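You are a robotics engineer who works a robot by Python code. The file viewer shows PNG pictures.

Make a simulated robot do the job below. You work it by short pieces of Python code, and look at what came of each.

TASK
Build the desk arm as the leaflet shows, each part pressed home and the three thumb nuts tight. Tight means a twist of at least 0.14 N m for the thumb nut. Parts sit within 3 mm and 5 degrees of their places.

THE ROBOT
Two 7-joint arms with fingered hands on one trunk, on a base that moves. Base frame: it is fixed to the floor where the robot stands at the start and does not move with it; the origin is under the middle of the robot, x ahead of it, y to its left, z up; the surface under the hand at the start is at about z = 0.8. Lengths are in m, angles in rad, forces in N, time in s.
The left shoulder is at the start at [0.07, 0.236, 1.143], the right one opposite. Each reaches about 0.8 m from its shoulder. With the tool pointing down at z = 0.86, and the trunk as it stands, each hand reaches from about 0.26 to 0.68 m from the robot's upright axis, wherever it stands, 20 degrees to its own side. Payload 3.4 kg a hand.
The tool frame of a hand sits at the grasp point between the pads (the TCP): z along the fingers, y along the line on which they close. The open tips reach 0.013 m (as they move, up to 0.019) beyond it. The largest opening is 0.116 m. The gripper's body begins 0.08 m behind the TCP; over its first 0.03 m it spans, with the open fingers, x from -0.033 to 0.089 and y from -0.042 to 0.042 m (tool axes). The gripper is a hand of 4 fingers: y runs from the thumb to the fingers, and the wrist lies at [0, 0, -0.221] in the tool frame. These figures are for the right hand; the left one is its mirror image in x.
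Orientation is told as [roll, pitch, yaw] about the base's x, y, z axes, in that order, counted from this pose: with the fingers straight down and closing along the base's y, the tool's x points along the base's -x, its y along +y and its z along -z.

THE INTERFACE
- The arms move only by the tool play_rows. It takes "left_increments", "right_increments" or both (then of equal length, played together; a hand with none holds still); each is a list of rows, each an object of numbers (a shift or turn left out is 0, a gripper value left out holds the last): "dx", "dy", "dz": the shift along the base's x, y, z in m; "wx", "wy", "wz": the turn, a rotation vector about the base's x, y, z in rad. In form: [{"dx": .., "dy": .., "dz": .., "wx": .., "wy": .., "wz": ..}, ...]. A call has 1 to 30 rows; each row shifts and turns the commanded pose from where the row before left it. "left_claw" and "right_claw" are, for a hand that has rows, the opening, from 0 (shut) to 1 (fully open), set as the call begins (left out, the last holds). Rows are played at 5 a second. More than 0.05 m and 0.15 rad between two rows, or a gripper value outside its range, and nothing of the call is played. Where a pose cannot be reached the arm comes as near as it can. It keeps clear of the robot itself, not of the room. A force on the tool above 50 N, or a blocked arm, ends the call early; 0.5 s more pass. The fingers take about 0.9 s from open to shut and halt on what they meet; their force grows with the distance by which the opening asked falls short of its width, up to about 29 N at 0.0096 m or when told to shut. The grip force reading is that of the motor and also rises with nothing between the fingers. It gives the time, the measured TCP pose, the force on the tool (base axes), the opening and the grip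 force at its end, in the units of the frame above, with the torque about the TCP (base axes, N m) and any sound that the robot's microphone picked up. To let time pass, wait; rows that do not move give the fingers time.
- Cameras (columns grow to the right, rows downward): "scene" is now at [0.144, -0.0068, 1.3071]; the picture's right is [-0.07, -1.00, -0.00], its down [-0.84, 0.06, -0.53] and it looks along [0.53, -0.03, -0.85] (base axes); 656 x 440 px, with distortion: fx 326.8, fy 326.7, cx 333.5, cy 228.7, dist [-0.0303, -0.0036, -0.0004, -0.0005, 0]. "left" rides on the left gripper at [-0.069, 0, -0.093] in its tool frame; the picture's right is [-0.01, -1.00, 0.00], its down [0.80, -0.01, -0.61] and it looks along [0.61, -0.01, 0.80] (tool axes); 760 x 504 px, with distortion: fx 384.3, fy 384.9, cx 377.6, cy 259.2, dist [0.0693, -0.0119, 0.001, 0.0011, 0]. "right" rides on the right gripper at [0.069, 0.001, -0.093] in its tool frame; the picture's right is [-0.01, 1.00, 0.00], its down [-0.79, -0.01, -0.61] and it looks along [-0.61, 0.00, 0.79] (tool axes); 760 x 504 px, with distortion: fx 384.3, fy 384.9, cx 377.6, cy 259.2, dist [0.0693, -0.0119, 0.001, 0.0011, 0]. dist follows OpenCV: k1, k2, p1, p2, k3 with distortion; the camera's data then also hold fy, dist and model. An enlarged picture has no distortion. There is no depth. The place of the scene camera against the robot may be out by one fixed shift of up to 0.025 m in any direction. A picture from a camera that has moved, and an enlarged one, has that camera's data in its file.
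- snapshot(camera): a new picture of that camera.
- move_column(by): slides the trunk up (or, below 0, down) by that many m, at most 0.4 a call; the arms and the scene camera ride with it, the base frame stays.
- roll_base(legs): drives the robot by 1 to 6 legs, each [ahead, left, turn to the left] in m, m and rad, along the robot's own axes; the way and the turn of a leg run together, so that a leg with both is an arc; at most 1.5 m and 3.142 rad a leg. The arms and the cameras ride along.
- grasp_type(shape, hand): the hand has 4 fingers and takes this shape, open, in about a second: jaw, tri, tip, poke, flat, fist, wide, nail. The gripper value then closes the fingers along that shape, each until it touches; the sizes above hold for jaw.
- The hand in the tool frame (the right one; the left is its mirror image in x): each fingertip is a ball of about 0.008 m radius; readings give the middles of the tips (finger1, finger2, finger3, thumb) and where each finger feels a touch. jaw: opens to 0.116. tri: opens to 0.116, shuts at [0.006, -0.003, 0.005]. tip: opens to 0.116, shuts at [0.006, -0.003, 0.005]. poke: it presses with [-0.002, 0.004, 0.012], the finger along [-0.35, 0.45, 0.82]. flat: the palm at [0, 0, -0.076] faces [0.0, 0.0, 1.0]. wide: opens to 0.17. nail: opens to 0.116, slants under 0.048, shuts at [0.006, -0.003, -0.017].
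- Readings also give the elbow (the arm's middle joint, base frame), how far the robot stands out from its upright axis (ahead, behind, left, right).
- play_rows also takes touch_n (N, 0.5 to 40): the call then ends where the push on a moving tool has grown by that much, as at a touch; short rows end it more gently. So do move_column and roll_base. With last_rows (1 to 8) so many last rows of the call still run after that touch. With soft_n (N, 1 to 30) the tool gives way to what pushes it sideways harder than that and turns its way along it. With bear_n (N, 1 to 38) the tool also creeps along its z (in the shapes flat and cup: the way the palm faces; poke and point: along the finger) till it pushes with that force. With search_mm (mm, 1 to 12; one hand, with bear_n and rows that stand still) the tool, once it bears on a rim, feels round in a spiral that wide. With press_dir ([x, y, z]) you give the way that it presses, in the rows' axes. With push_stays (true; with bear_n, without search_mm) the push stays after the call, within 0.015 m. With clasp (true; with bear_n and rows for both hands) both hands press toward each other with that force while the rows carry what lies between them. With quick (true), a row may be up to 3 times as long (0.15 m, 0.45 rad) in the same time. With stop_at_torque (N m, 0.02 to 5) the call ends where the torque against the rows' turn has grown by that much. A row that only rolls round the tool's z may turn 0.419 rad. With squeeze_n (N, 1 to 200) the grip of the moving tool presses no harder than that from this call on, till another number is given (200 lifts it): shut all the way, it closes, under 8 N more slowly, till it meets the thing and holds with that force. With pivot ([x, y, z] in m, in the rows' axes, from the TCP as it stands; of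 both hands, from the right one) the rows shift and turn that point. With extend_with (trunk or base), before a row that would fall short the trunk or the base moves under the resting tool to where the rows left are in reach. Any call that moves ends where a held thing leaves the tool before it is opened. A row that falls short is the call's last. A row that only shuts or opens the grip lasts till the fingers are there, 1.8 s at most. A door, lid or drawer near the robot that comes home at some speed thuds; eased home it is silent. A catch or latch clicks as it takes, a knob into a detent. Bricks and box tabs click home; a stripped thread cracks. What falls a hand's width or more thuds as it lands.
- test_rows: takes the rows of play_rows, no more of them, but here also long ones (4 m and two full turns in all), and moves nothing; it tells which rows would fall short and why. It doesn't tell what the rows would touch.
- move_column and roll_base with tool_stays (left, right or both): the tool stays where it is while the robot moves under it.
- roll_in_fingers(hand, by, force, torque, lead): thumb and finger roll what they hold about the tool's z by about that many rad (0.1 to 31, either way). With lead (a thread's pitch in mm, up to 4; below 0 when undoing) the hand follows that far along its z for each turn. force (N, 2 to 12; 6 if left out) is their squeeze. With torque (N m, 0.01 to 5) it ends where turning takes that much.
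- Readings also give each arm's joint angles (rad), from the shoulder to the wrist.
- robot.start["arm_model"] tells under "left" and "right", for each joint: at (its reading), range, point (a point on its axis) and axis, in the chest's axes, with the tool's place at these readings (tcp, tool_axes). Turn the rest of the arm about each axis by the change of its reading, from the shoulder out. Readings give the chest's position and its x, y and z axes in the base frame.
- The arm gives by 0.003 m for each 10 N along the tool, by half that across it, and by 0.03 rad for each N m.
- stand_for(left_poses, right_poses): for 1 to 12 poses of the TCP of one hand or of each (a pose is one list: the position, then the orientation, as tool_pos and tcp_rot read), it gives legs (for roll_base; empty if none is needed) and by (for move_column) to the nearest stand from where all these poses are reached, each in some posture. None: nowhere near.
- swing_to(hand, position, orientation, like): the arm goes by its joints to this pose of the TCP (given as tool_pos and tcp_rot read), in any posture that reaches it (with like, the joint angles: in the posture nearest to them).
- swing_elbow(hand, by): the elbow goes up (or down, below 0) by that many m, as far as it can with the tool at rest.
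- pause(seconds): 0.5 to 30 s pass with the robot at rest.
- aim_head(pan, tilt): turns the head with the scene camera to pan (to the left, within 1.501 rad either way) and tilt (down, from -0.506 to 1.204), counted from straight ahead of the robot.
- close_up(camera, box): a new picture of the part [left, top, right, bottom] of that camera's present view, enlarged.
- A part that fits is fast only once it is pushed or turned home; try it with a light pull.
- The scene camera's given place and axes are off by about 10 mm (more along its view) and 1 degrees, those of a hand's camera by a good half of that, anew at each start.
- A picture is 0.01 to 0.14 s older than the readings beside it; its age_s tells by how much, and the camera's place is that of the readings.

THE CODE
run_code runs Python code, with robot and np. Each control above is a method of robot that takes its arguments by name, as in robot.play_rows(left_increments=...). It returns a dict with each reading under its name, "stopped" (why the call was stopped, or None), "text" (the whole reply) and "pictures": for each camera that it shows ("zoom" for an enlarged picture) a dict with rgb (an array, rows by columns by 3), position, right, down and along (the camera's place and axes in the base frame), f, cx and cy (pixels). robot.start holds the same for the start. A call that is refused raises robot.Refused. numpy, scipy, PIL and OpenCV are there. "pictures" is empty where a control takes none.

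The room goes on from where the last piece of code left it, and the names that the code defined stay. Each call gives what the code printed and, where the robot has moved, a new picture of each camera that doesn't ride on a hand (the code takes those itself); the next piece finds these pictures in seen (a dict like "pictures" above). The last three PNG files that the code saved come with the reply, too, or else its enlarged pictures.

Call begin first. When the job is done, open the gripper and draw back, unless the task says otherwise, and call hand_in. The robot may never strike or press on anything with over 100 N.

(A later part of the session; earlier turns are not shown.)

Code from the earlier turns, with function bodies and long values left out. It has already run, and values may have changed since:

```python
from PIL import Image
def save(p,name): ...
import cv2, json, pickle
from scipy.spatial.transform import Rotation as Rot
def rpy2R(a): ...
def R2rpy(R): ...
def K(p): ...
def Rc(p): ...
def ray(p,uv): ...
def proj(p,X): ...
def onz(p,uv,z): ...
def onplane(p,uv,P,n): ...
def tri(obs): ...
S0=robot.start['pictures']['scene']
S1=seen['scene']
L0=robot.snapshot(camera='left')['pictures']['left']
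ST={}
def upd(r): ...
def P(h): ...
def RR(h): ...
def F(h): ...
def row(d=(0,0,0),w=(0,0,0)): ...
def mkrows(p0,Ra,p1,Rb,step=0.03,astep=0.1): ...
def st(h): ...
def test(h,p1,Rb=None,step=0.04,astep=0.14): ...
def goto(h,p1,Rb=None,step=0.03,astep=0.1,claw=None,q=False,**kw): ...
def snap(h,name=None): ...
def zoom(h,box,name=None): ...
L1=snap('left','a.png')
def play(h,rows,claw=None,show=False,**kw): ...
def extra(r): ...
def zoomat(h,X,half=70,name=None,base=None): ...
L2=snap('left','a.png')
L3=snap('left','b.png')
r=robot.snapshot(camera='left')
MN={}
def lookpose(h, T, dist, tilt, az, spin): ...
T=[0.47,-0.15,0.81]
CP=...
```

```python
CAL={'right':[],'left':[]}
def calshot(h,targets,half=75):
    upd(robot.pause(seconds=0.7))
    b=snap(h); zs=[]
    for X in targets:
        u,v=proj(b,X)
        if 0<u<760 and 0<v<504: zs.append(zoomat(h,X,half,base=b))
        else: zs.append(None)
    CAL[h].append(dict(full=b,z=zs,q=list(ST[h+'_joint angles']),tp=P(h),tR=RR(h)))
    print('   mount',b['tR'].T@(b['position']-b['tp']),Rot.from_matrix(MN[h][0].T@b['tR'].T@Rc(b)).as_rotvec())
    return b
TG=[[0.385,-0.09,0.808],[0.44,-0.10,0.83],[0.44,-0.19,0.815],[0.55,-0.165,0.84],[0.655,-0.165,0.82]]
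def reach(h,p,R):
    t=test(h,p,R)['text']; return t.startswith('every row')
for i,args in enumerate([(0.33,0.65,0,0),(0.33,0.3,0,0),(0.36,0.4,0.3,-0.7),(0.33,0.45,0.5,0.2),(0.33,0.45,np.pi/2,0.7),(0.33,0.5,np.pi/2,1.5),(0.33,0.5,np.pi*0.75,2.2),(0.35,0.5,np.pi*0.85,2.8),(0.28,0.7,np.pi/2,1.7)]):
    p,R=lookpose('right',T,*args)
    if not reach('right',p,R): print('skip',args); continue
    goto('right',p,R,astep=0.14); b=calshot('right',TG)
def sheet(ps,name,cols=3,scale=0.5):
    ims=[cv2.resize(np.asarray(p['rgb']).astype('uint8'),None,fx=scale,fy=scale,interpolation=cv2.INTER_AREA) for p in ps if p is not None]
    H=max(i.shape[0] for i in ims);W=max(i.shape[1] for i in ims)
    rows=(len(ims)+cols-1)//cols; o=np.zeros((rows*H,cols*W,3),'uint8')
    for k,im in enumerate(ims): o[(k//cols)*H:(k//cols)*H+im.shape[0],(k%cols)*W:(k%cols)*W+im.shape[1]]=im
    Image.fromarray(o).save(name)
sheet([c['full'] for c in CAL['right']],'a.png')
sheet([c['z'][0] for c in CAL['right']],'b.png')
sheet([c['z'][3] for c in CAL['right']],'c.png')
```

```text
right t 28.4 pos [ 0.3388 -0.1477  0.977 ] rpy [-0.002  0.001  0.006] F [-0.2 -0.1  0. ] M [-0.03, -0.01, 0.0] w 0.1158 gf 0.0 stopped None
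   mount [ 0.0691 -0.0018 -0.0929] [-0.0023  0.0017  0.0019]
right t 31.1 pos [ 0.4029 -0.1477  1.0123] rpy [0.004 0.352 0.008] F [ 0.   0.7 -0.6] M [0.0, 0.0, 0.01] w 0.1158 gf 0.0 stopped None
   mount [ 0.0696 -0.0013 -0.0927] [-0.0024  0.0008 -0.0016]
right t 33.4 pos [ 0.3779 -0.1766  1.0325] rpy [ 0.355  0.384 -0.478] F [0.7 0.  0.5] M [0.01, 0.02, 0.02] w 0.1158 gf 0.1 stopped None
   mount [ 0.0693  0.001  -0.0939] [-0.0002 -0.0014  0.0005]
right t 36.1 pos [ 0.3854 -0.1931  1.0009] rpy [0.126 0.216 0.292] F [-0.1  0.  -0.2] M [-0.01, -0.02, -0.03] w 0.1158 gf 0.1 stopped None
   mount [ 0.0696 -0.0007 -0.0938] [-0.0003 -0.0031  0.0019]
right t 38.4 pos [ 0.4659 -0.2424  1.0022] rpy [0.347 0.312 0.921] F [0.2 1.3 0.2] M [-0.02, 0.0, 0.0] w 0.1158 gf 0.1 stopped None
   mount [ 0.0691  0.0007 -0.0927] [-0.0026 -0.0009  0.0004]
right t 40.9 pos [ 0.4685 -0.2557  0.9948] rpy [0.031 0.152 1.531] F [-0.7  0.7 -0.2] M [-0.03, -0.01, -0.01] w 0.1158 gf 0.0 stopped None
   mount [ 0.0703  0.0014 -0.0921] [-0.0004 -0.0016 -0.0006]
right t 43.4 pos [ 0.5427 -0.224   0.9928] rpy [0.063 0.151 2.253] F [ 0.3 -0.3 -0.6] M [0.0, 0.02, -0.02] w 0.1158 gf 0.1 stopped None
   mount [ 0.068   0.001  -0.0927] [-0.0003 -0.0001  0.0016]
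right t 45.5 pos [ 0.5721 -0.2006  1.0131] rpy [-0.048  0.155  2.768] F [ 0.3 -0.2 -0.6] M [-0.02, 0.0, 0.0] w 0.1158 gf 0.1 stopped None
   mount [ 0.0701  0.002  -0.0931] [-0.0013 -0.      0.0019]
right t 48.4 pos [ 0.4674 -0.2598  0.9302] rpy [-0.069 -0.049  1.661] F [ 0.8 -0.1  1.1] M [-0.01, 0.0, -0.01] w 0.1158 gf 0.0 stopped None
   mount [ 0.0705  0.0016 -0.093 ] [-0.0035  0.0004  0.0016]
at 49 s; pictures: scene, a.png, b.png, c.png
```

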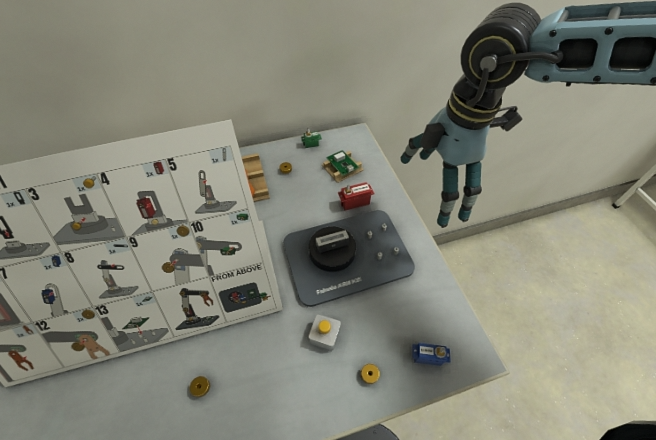

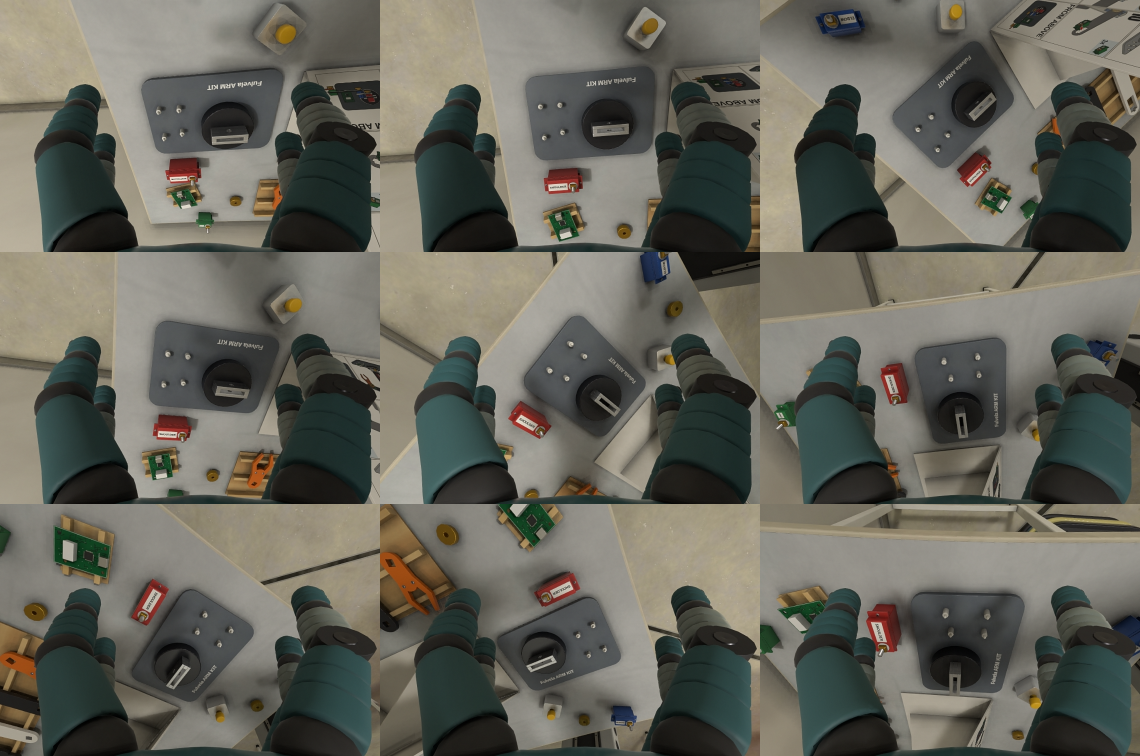

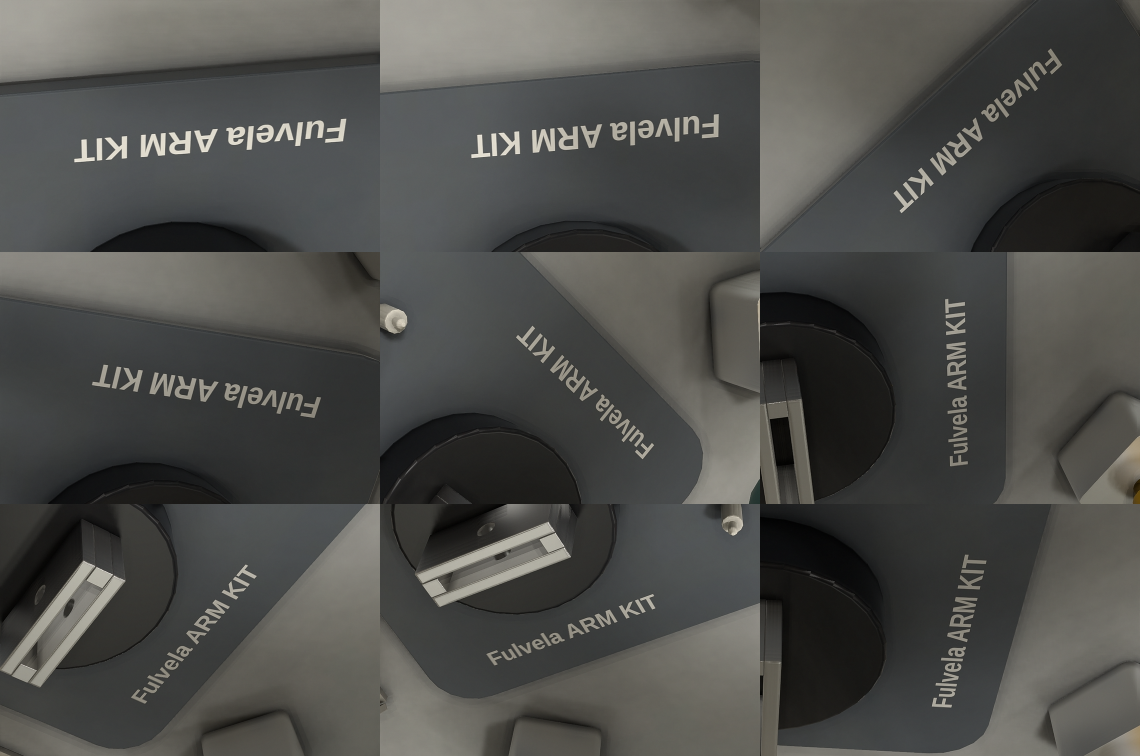

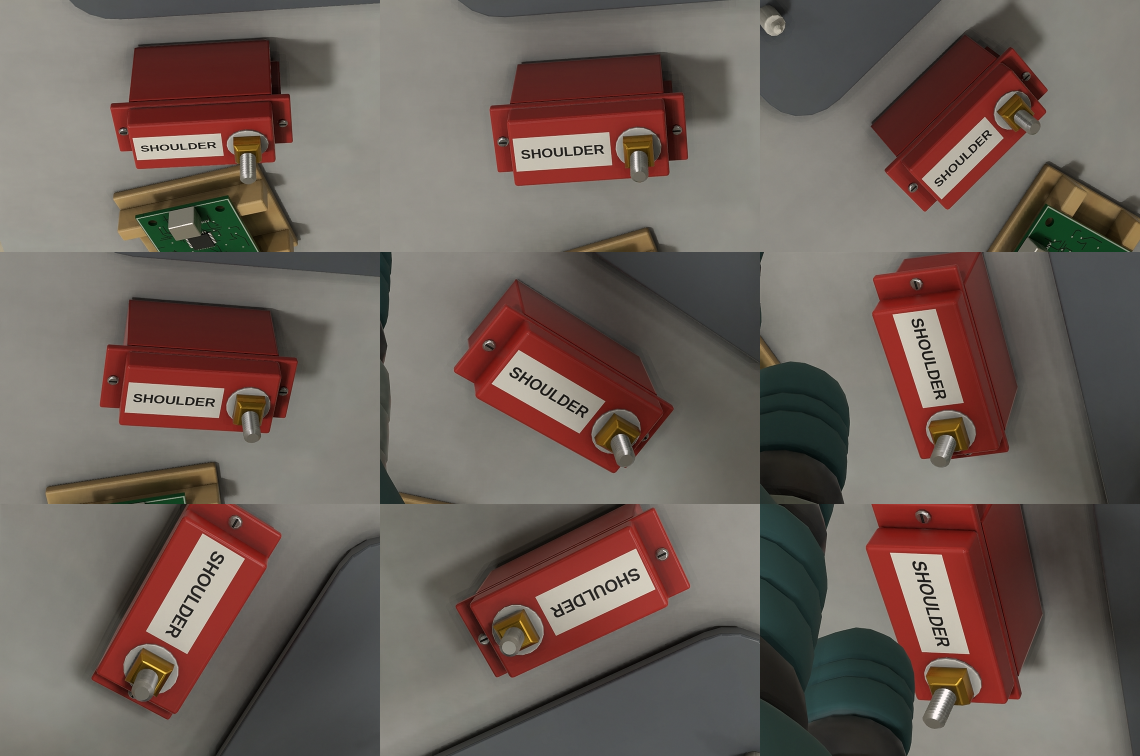

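```python
from scipy.optimize import least_squares
def rectify(p,C,ex,ey,w,h,res):
    # image whose right = ex, down = ey, centred at C
    nx,ny=int(w/res),int(h/res)
    gx,gy=np.meshgrid((np.arange(nx)-(nx-1)/2)*res,(np.arange(ny)-(ny-1)/2)*res)
    X=np.array(C)+gx[...,None]*np.array(ex)+gy[...,None]*np.array(ey)
    c=(X.reshape(-1,3)-np.array(p['position']))@Rc(p)
    x=c[:,0]/c[:,2];y=c[:,1]/c[:,2]
    if 'dist' in p:
        k1,k2,p1,p2,k3=p['dist'];r2=x*x+y*y;f=1+k1*r2+k2*r2*r2+k3*r2**3
        x,y=x*f+2*p1*x*y+p2*(r2+2*x*x),y*f+p1*(r2+2*y*y)+2*p2*x*y
    u=(p['f']*x+p['cx']).reshape(ny,nx).astype('float32');v=(p.get('fy',p['f'])*y+p['cy']).reshape(ny,nx).astype('float32')
    return cv2.remap(np.asarray(p['rgb']).astype('uint8'),u,v,cv2.INTER_CUBIC),(lambda a:np.array(C)+(a[0]-(nx-1)/2)*res*np.array(ex)+(a[1]-(ny-1)/2)*res*np.array(ey))
EX=np.array([0,-1.,0]);EY=np.array([-1.,0,0])
ims=[]
for c in CAL['right']:
    a,_=rectify(c['z'][0],[0.378,-0.08,0.808],EX,EY,0.11,0.04,0.0002)
    b,_=rectify(c['z'][3],[0.548,-0.17,0.842],EX,EY,0.07,0.04,0.0002)
    ims.append(np.hstack([a,b]))
Image.fromarray(cv2.resize(np.vstack(ims),None,fx=0.6,fy=0.6)).save('a.png')
```

```text
at 49 s; pictures: a.png
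```

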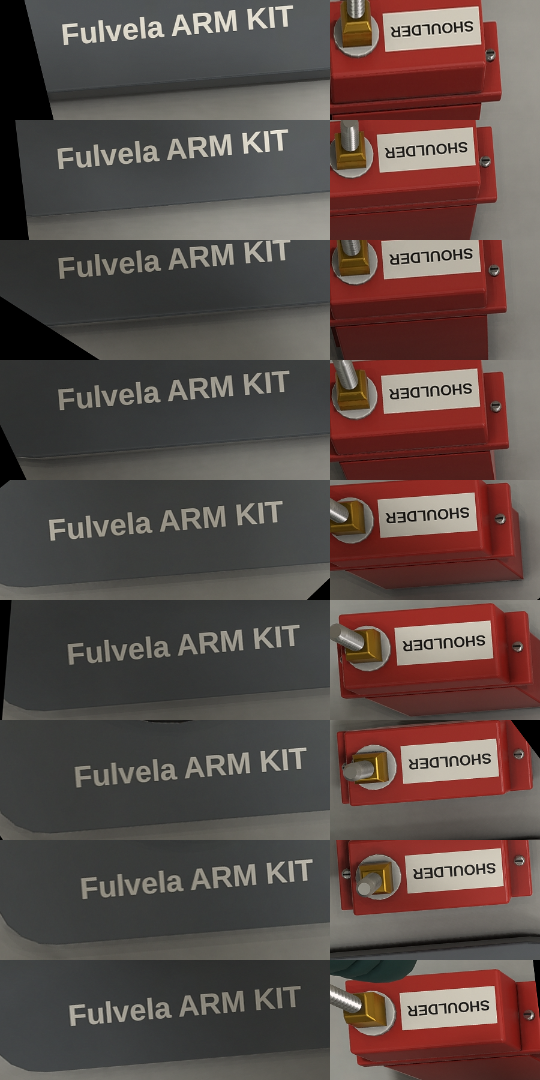

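```python
def gray(a): return cv2.cvtColor(a,cv2.COLOR_RGB2GRAY).astype('float32')
def hp(g,s=12): return g-cv2.GaussianBlur(g,(0,0),s)
def match(t,im):
    m=cv2.matchTemplate(im,t,cv2.TM_CCOEFF_NORMED);_,s,_,(x,y)=cv2.minMaxLoc(m)
    dx=dy=0
    if 0<x<m.shape[1]-1: dx=0.5*(m[y,x-1]-m[y,x+1])/(m[y,x-1]-2*m[y,x]+m[y,x+1])
    if 0<y<m.shape[0]-1: dy=0.5*(m[y-1,x]-m[y+1,x])/(m[y-1,x]-2*m[y,x]+m[y+1,x])
    return np.array([x+dx+(t.shape[1]-1)/2,y+dy+(t.shape[0]-1)/2]),s
ref=CAL['right'][5]
TPL=[]
for zi,C,w,h in [(0,[0.3825,-0.058,0.808],0.026,0.014),(0,[0.3855,-0.112,0.808],0.026,0.014),(3,[0.5535,-0.173,0.842],0.03,0.012)]:
    t,_=rectify(ref['z'][zi],C,EX,EY,w,h,0.0002); TPL.append((zi,np.array(C),gray(t)))
def track(cals):
    obs=[]
    for i,c in enumerate(cals):
        for j,(zi,C,t) in enumerate(TPL):
            p=c['z'][zi]
            if p is None: continue
            im,f=rectify(p,C,EX,EY,0.07,0.055,0.0002)
            a,s=match(hp(t),hp(gray(im)))
            if s>0.6: obs.append((i,j,p,proj(p,f(a))))
            else: print('low',i,j,s)
    return obs
OB=track(CAL['right'])
def corr(p,x,pose=None):
    q=dict(p);R=Rc(p);pos=np.array(p['position'],float)
    if pose is not None: R=pose[1];pos=pose[0]
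    q['position']=pos+R@x[:3];R2=R@Rot.from_rotvec(x[3:6]).as_matrix()
    q['right'],q['down'],q['along']=R2.T;return q
def ba(obs,cals,h,usetool=False,X0=None,fix=False):
    X0=np.array([t[1] for t in TPL]) if X0 is None else X0
    def res(x):
        X=x[6:].reshape(-1,3);o=[]
        for i,j,p,uv in obs:
            pose=(cals[i]['tp']+cals[i]['tR']@MN[h][1],cals[i]['tR']@MN[h][0]) if usetool else None
            q=corr(p,x,pose);d=(X[j]-q['position'])@q['along']
            o+=list((proj(q,X[j])-uv)*d/q['f']*1000)
        return np.array(o)
    s=least_squares(res,np.r_[np.zeros(6),X0.ravel()],x_scale=0.001)
    sd=np.sqrt(np.diag(np.linalg.inv(s.jac.T@s.jac)))*np.std(s.fun)
    print('x',s.x[:6],'sd',sd[:6],'rms mm',np.std(s.fun));print(s.x[6:].reshape(-1,3));return s
s1=ba(OB,CAL['right'],'right');s2=ba(OB,CAL['right'],'right',True)
print(s1.fun.reshape(-1,6))
```

```text
x [-0.0063  0.0028 -0.0181  0.0075  0.0045 -0.0227] sd [0.0017 0.0013 0.0065 0.0033 0.0048 0.0118] rms mm 0.5698862618816807
[[ 0.3814 -0.0574  0.8107]
 [ 0.3858 -0.1135  0.8108]
 [ 0.5633 -0.1713  0.8443]]
x [-0.0023 -0.0006 -0.0139  0.0047 -0.0031 -0.0018] sd [0.0016 0.0012 0.006  0.003  0.0044 0.0109] rms mm 0.5188645892430532
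[[ 0.3838 -0.0546  0.8093]
 [ 0.3869 -0.1105  0.8093]
 [ 0.5628 -0.1719  0.842 ]]
[[ 1.1365  0.0391  1.0391 -0.0254  1.1592  0.3649]
 [-0.7191  0.3525 -0.5806  0.2493 -0.7827  0.2598]
 [-0.0566 -0.0019 -0.1887  0.0001 -0.2766  0.2537]
 [ 0.6425  0.1064  0.5694  0.1006  0.6671  0.0847]
 [-0.875  -1.3664 -0.7191 -1.246  -0.1792 -1.2756]
 [ 0.0776  0.7164  0.0186  0.6304  0.055   0.3776]
 [-0.1562 -0.4907 -0.0813 -0.4659 -0.4354 -0.5963]
 [ 0.5205  0.3245  0.4675  0.4434  0.0922  0.4929]
 [-0.5389  0.398  -0.6901  0.3434 -0.1657 -0.0695]]
at 49 s; pictures: none, as the robot has not moved
```

```python
goto('right',[0.36,-0.3,1.05],rpy2R([0,0,1.57]))
def tips(h): return np.array(ST[h+'_fingertips'],float)
FT={'right':[],'left':[]}
def claw(h,c,**kw):
    return play(h,[row()],c,**kw)
def ftshot(h,n=1):
    T=[]
    for i in range(n):
        upd(robot.pause(seconds=0.5));T.append(tips(h))
    p=snap(h);FT[h].append(dict(p=p,T=np.mean(T,0),shape=ST[h+'_shape'],w=ST[h+'_gripper_width']));print(ST[h+'_shape'],ST[h+'_gripper_width'],np.mean(T,0).tolist(),np.std(T,0).max());return p
for c in(1,0.7,0.45,0.25,0.1,0):
    claw('right',c);ftshot('right',2)
sheet([f['p'] for f in FT['right']],'a.png')
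```

```text
right t 50.9 pos [ 0.3611 -0.3007  1.0514] rpy [-0.002  0.002  1.575] F [ 0.3  0.6 -0.4] M [-0.01, 0.02, 0.0] w 0.1158 gf 0.1 stopped None
jaw 0.1158 [[0.0192, 0.0665, 0.0055], [-0.0184, 0.0655, 0.0051], [-0.0189, -0.0661, 0.0045], [0.019, -0.0662, 0.0056]] 0.0
jaw 0.0817 [[0.0189, 0.0484, 0.0051], [-0.0192, 0.0481, 0.0051], [-0.0192, -0.0481, 0.0049], [0.0191, -0.0498, 0.0041]] 0.0
jaw 0.0514 [[0.0193, 0.034, 0.0054], [-0.0198, 0.0342, 0.0051], [-0.0192, -0.0337, 0.0042], [0.0195, -0.0345, 0.0044]] 0.0
jaw 0.0293 [[0.0197, 0.0222, 0.0045], [-0.0189, 0.0218, 0.005], [-0.0189, -0.0218, 0.0041], [0.0191, -0.0227, 0.004]] 0.0
jaw 0.0118 [[0.0197, 0.0131, 0.0049], [-0.0197, 0.0132, 0.0053], [-0.0194, -0.0124, 0.0049], [0.0193, -0.0146, 0.0042]] 0.0
jaw 0.0002 [[0.0185, 0.0039, 0.0043], [-0.0187, 0.0054, 0.0038], [-0.019, -0.005, 0.0043], [0.0187, -0.0037, 0.0038]] 0.0
at 64 s; pictures: scene, a.png
```

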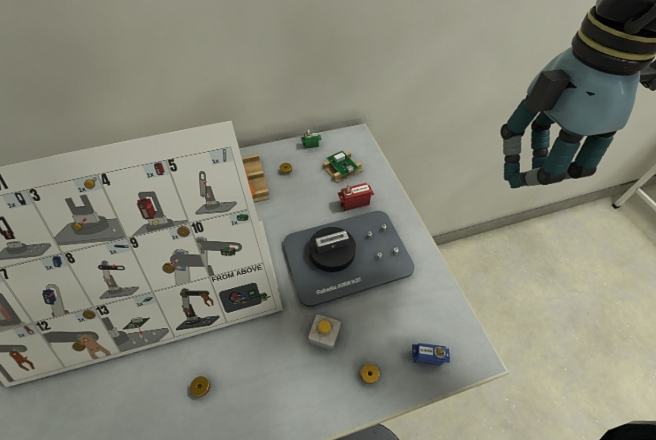

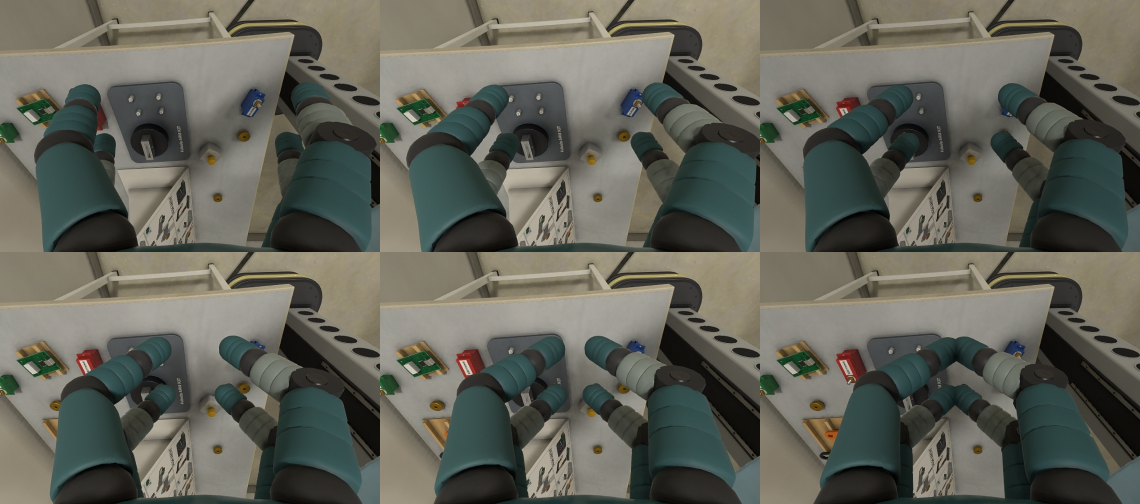

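```python
def shape(h,s):
    r=upd(robot.grasp_type(shape=s,hand=h));ex=extra(r)
    if ex: print('  >',ex)
    return r
n0=len(FT['right']);SV=[]
for s in('tip','tri','nail'):
    shape('right',s)
    for c in(0.45,0.2,0.05):
        claw('right',c);ftshot('right');SV.append(zoomat('scene',P('right')+[0,0,0.04],70))
sheet([f['p'] for f in FT['right'][n0:]],'a.png');sheet(SV,'b.png')
```

```text
tip 0.0523 [[0.0196, 0.0341, 0.005], [-0.0193, 0.0346, 0.0053], [-0.019, -0.0342, 0.005], [0.0191, -0.0342, 0.0049]] 0.0
tip 0.0235 [[0.0199, 0.0184, 0.0042], [-0.0185, 0.0195, 0.0046], [-0.02, -0.02, 0.0042], [0.0194, -0.0198, 0.0058]] 0.0
tip 0.0055 [[0.0189, 0.011, 0.004], [-0.0189, 0.0097, 0.0039], [-0.0198, -0.0108, 0.0035], [0.0192, -0.0104, 0.0055]] 0.0
tri 0.0519 [[0.0191, 0.0336, 0.0048], [-0.0192, 0.0346, 0.0055], [-0.0189, -0.0341, 0.0032], [0.0196, -0.0336, 0.0057]] 0.0
tri 0.023 [[0.0189, 0.0186, 0.0033], [-0.0197, 0.019, 0.0051], [-0.0188, -0.02, 0.0054], [0.0188, -0.0205, 0.0053]] 0.0
tri 0.0067 [[0.0187, 0.0106, 0.005], [-0.0191, 0.0108, 0.0045], [-0.0194, -0.0103, 0.0041], [0.0194, -0.012, 0.0038]] 0.0
nail 0.0522 [[0.019, 0.0318, -0.0099], [-0.0191, 0.0315, -0.0116], [-0.0193, -0.0317, -0.0096], [0.0191, -0.0321, -0.0109]] 0.0
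nail 0.0238 [[0.0188, 0.0205, -0.0175], [-0.0192, 0.0197, -0.0173], [-0.0187, -0.0203, -0.0182], [0.0186, -0.0196, -0.0173]] 0.0
nail 0.0057 [[0.0194, 0.0113, -0.0168], [-0.0194, 0.0107, -0.0169], [-0.0191, -0.0116, -0.0174], [0.0186, -0.0113, -0.0165]] 0.0
at 86 s; pictures: scene, a.png, b.png
```

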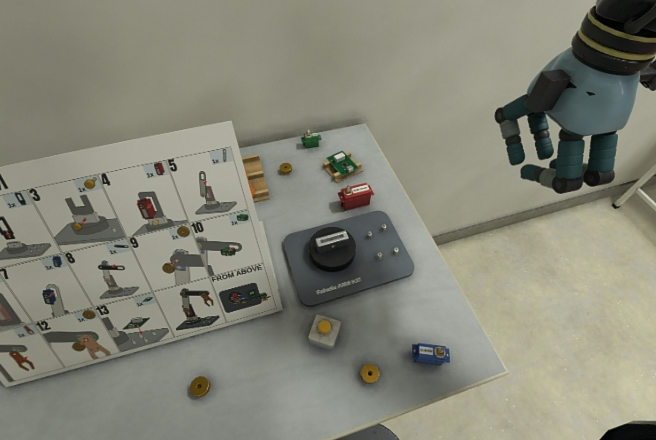

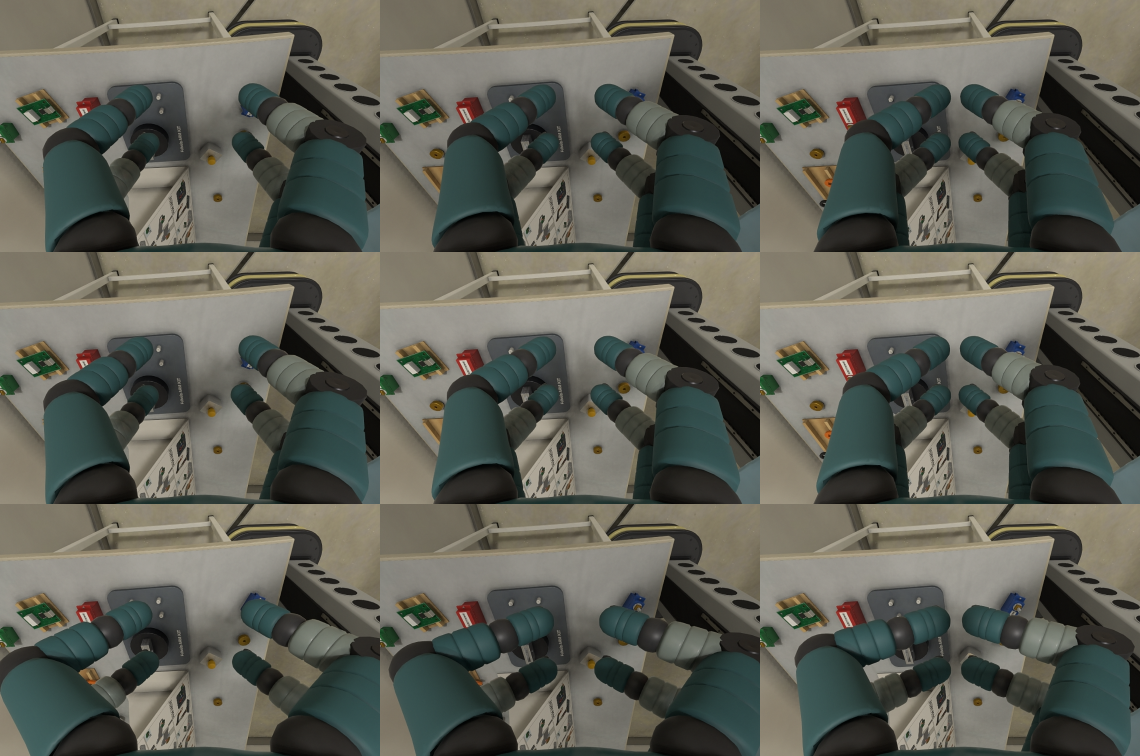

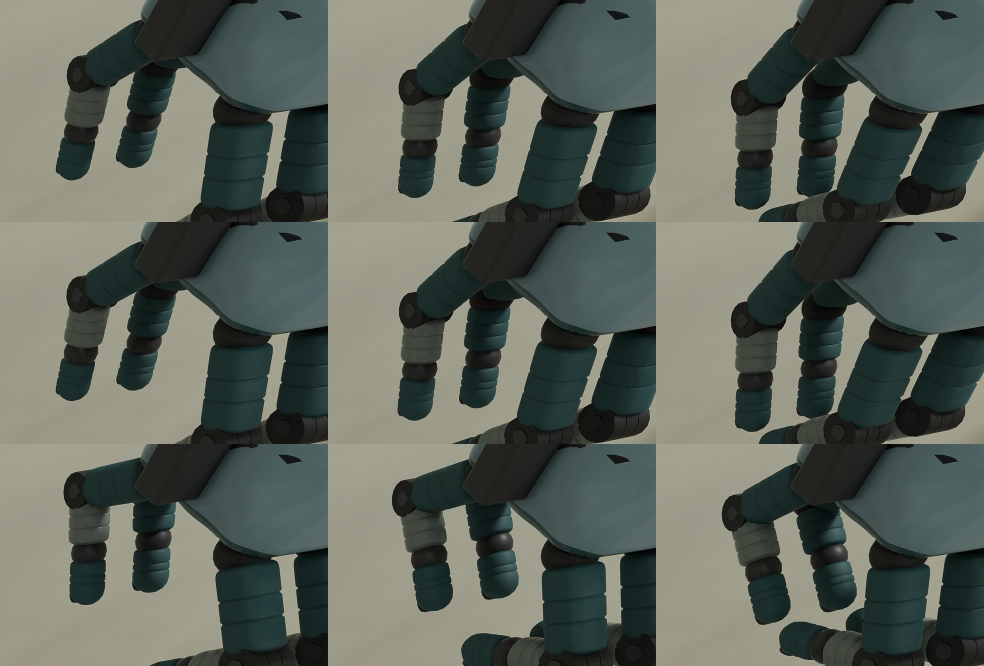

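```python
MN['right']=(Rot.from_matrix(np.array([c['tR'].T@Rc(c['full']) for c in CAL['right']]+[f['p']['tR'].T@Rc(f['p']) for f in FT['right']])).mean().as_matrix(),
 np.mean([c['tR'].T@(c['full']['position']-c['tp']) for c in CAL['right']]+[f['p']['tR'].T@(f['p']['position']-f['p']['tp']) for f in FT['right']],0))
print(MN['right'])
def toolcam(p,h,x=np.zeros(6)):
    return corr(p,x,(MN[h][1],MN[h][0]))
def ballpts(q,C,r=0.008,n=40):
    v=np.array(C)-q['position'];d=np.linalg.norm(v);v/=d
    a=np.cross(v,[0.3,0.1,1]);a/=np.linalg.norm(a);b=np.cross(v,a);t=np.linspace(0,2*np.pi,n)
    return proj(q,np.array(C)-v*r*r/d+r*np.sqrt(1-r*r/d/d)*(np.outer(np.cos(t),a)+np.outer(np.sin(t),b)))
def poly(im,pts,col=(255,0,0),s=1,off=(0,0),closed=False):
    cv2.polylines(im,[np.round(((np.array(pts)-off+0.5)*s-0.5)*16).astype('int32')],closed,col,1,cv2.LINE_AA,4)
def ftshow(h,idx,x,name):
    out=[]
    for i in idx:
        f=FT[h][i];q=toolcam(f['p'],h,x)
        im=cv2.resize(np.asarray(f['p']['rgb']).astype('uint8')[150:360,70:700],None,fx=2,fy=2,interpolation=cv2.INTER_CUBIC)
        for C in f['T']: poly(im,ballpts(q,C),s=2,off=(70,150))
        out.append(im)
    Image.fromarray(np.vstack(out)).save(name)
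ftshow('right',[0,2,4],np.zeros(6),'a.png')
```

```text
(array([[-0.0084, -0.7954, -0.606 ],
       [ 1.    , -0.0059, -0.0062],
       [ 0.0013, -0.606 ,  0.7955]]), array([ 0.0695,  0.0002, -0.0932]))
at 86 s; pictures: a.png
```

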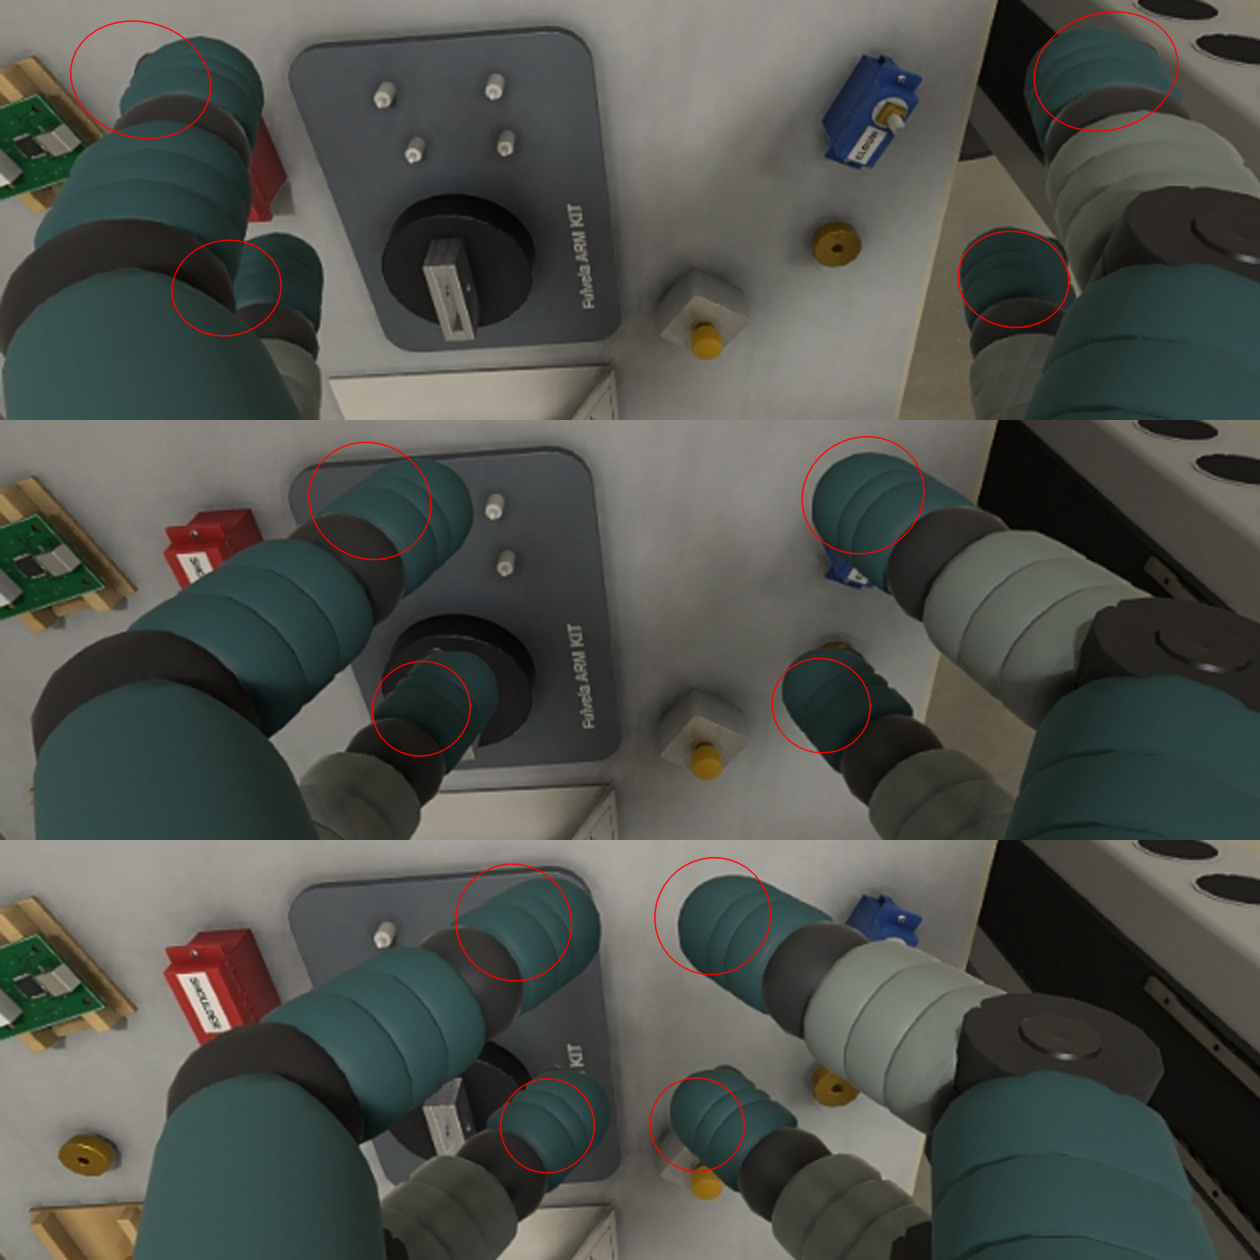

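```python
shape('right','jaw')
goto('right',[0.36,-0.5,1.05],rpy2R([0,0,0.3]))
FT['right']=[]
for c in(1,0.85,0.7,0.55,0.4,0.3,0.2,0.12):
    claw('right',c);ftshot('right')
def tealmap(p):
    a=np.asarray(p['rgb']).astype('float32');a=cv2.GaussianBlur(a,(0,0),0.6);return a
def ftedges(h,x):
    E=[]
    for k,f in enumerate(FT[h]):
        q=toolcam(f['p'],h,x);a=tealmap(f['p']);g=a[...,0]
        for j,C in enumerate(f['T']):
            c=proj(q,C);rad=np.linalg.norm(ballpts(q,C)-c,axis=1).mean()
            sgn=1 if c[0]<380 else -1
            for ang in np.radians(np.arange(0,100,10)):
                d=np.array([sgn*np.cos(ang),-np.sin(ang)]);t=np.arange(0.55*rad,1.4*rad,0.25)
                pts=c+np.outer(t,d);v=cv2.remap(g,pts[:,0].astype('float32')[None],pts[:,1].astype('float32')[None],cv2.INTER_LINEAR)[0]
                gr=np.gradient(v);i=gr.argmax()
                if gr[i]>2 and 1<i<len(t)-2: E.append((k,j,pts[i]))
    return E
def avgpose(c,h,p):
    # mean of the camera's own place and the one from the tool reading
    p2=c['tp']+c['tR']@MN[h][1];R2=c['tR']@MN[h][0]
    return (np.array(p['position'])+p2)/2,Rot.from_matrix(np.array([Rc(p),R2])).mean().as_matrix()
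def joint(h,E,obs,cals,x0):
    X0=np.array([t[1] for t in TPL]);ap=[avgpose(c,h,c['full']) for c in cals]
    def res(x):
        o=[];X=x[7:].reshape(-1,3)
        qs=[toolcam(f['p'],h,x) for f in FT[h]]
        for k,j,uv in E:
            oo,v=ray(qs[k],uv);w=FT[h][k]['T'][j]-oo
            o.append((np.linalg.norm(w-v*(w@v))-x[6])/0.0005/np.sqrt(5))
        for i,j,p,uv in obs:
            q=corr(p,x,ap[i]);d=(X[j]-q['position'])@q['along']
            o+=list((proj(q,X[j])-uv)*d/q['f']/0.0005/np.sqrt(2))
        o+=list(x[:3]/0.005)+list(x[3:6]/0.008)
        return np.array(o)
    s=least_squares(res,np.r_[x0,0.008,X0.ravel()],x_scale=0.001,loss='soft_l1')
    sd=np.sqrt(np.diag(np.linalg.inv(s.jac.T@s.jac)))
    print('x',s.x[:7],'sd',sd[:7],'rms',np.std(s.fun[:len(E)])*0.5*5**.5,np.std(s.fun[len(E):-6])*0.5*2**.5);print(s.x[7:].reshape(-1,3));return s
x=np.array([-0.003,-0.001,-0.005,0,0,0])
for it in range(2):
    E=ftedges('right',x);s=joint('right',E,OB,CAL['right'],x);x=s.x[:6]
XC={'right':x.copy(),'left':np.zeros(6)}
ftshow('right',[0,3,7],x,'a.png')
```

```text
right t 89.6 pos [ 0.3601 -0.5009  1.0499] rpy [-0.003  0.     0.296] F [-0.5  0.8  0.5] M [0.0, -0.01, -0.01] w 0.1151 gf 0.1 stopped None
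jaw 0.1151 [[0.019, 0.0661, 0.0052], [-0.0192, 0.0662, 0.0054], [-0.0189, -0.066, 0.0042], [0.0195, -0.0661, 0.0037]] 0.0
jaw 0.0977 [[0.0185, 0.0566, 0.0045], [-0.0194, 0.057, 0.0047], [-0.0186, -0.0572, 0.0051], [0.0189, -0.0573, 0.0036]] 0.0
jaw 0.0816 [[0.0191, 0.0486, 0.0051], [-0.0183, 0.0476, 0.0052], [-0.0188, -0.0471, 0.0056], [0.0187, -0.0497, 0.0052]] 0.0
jaw 0.0636 [[0.0185, 0.0394, 0.0053], [-0.0191, 0.0397, 0.0048], [-0.0188, -0.0394, 0.0048], [0.0189, -0.0404, 0.0048]] 0.0
jaw 0.0464 [[0.0187, 0.0313, 0.0043], [-0.0186, 0.0309, 0.0049], [-0.0194, -0.0312, 0.0047], [0.0186, -0.0303, 0.0038]] 0.0
jaw 0.0347 [[0.0188, 0.0249, 0.0048], [-0.0193, 0.0251, 0.0057], [-0.019, -0.0244, 0.0059], [0.0196, -0.0256, 0.0043]] 0.0
jaw 0.0234 [[0.019, 0.0202, 0.0055], [-0.0188, 0.0196, 0.0054], [-0.0187, -0.02, 0.0054], [0.0186, -0.0195, 0.0035]] 0.0
jaw 0.0141 [[0.0186, 0.0149, 0.0035], [-0.0183, 0.015, 0.0056], [-0.0191, -0.0138, 0.0034], [0.0186, -0.0151, 0.0051]] 0.0
x [-0.0032  0.0018 -0.0089  0.0055 -0.0031  0.0004  0.0077] sd [0.0002 0.0004 0.0005 0.0017 0.0011 0.0022 0.0002] rms 0.4813504093633452 0.45474298775608296
[[ 0.3856 -0.0568  0.8096]
 [ 0.3885 -0.1117  0.8097]
 [ 0.5608 -0.1723  0.8418]]
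x [-0.0032  0.0016 -0.0084  0.005  -0.0031  0.0004  0.0079] sd [0.0002 0.0004 0.0006 0.0018 0.0011 0.0024 0.0002] rms 0.5187570416159492 0.45671005553944377
[[ 0.3857 -0.0569  0.8095]
 [ 0.3886 -0.1118  0.8096]
 [ 0.5607 -0.1722  0.8416]]
at 103 s; pictures: scene, a.png
```

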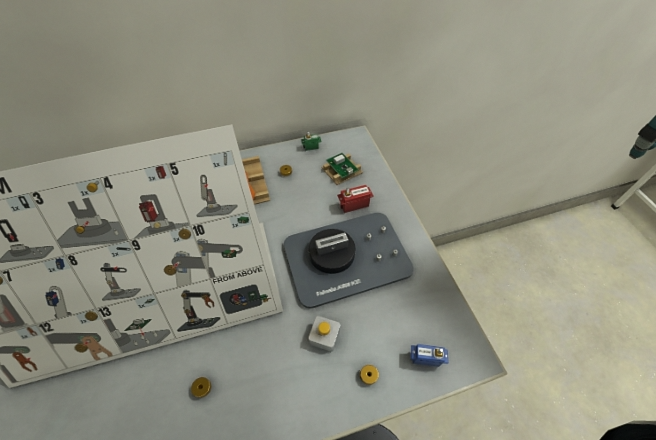

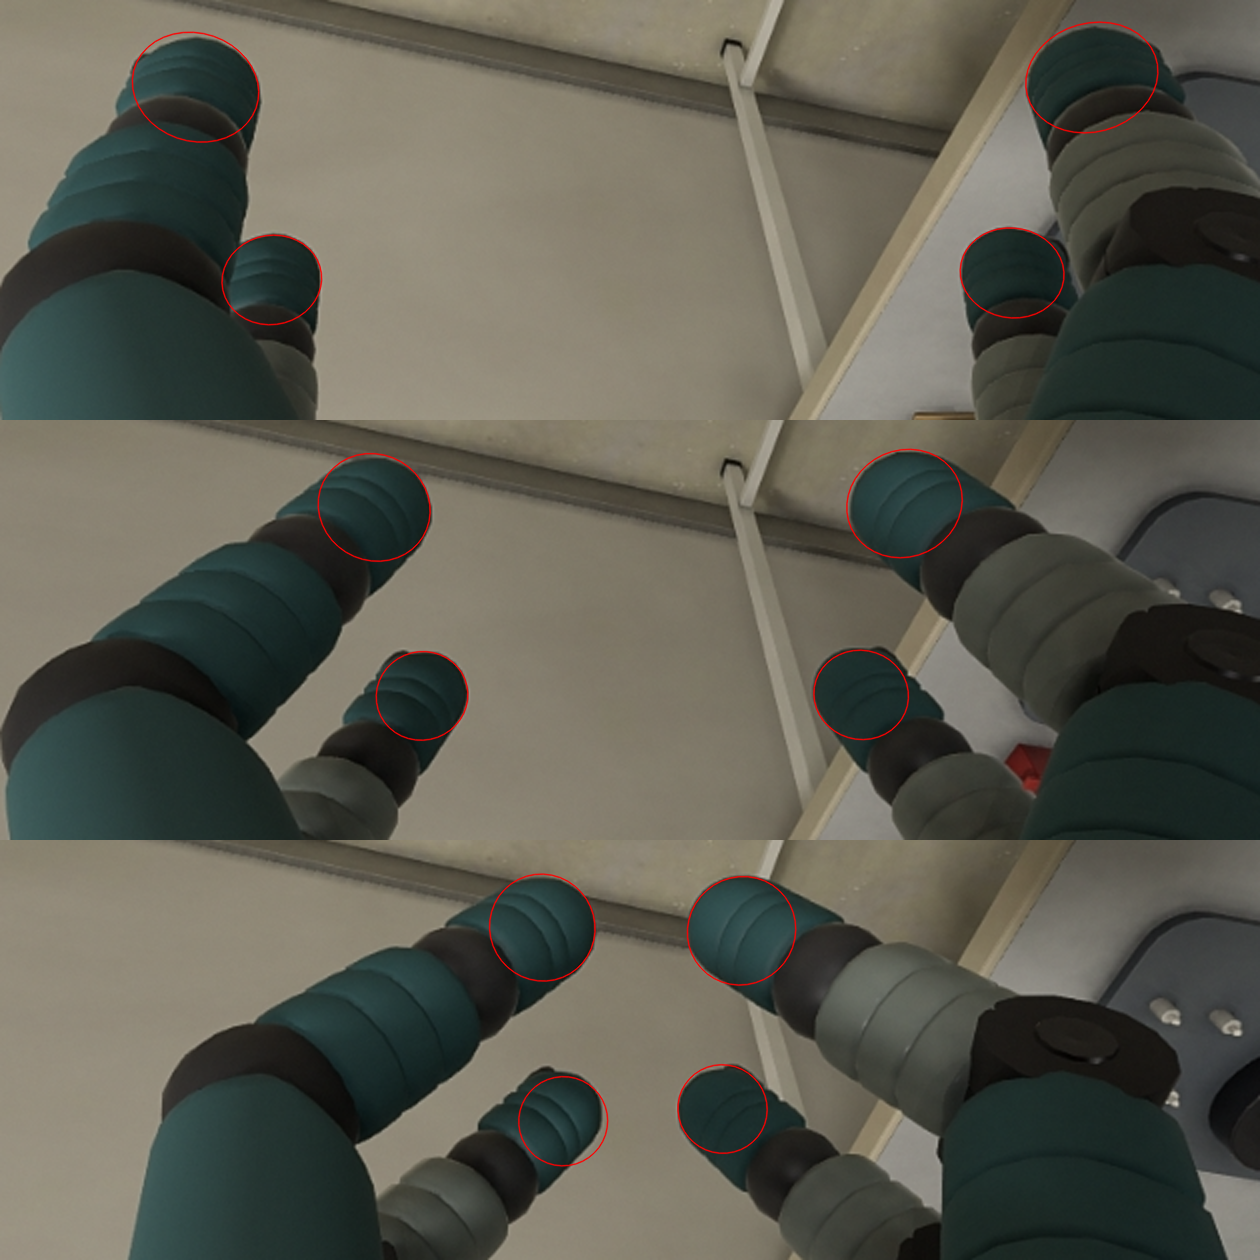

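```python
def cp(p,h=None):
    h=h or p['cam']
    if p.get('cor') or h=='scene': return p
    q=corr(p,XC[h],avgpose(p,h,p));q['cor']=True
    # tool pose that goes with this picture
    pos,R=avgpose(p,h,p);q['TR']=R@MN[h][0].T;q['TP']=pos-q['TR']@MN[h][1]
    return q
def intool(p):
    # the same picture with the camera given in the tool frame
    q=toolcam(p,p['cam'],XC[p['cam']]);return q
CR=[dict(full=cp(c['full']),z=[cp(z) if z is not None else None for z in c['z']]) for c in CAL['right']]
def grid(im,step=50,col=(255,255,0)):
    im=np.ascontiguousarray(im).copy()
    for x in range(0,im.shape[1],step):
        cv2.line(im,(x,0),(x,6),col,1)
        if x%(2*step)==0: cv2.putText(im,str(x),(x+2,16),0,0.35,col,1)
    for y in range(0,im.shape[0],step):
        cv2.line(im,(0,y),(6,y),col,1)
        if y%(2*step)==0: cv2.putText(im,str(y),(8,y+4),0,0.35,col,1)
    return im
def rgb(p): return np.ascontiguousarray(np.asarray(p['rgb']).astype('uint8')).copy()
def out(im,name): Image.fromarray(im).save(name)
out(rgb(CR[0]['z'][1]),'a.png');out(rgb(CR[5]['z'][1]),'b.png');out(rgb(CR[7]['z'][1]),'c.png')
```

```text
at 103 s; pictures: a.png, b.png, c.png
```

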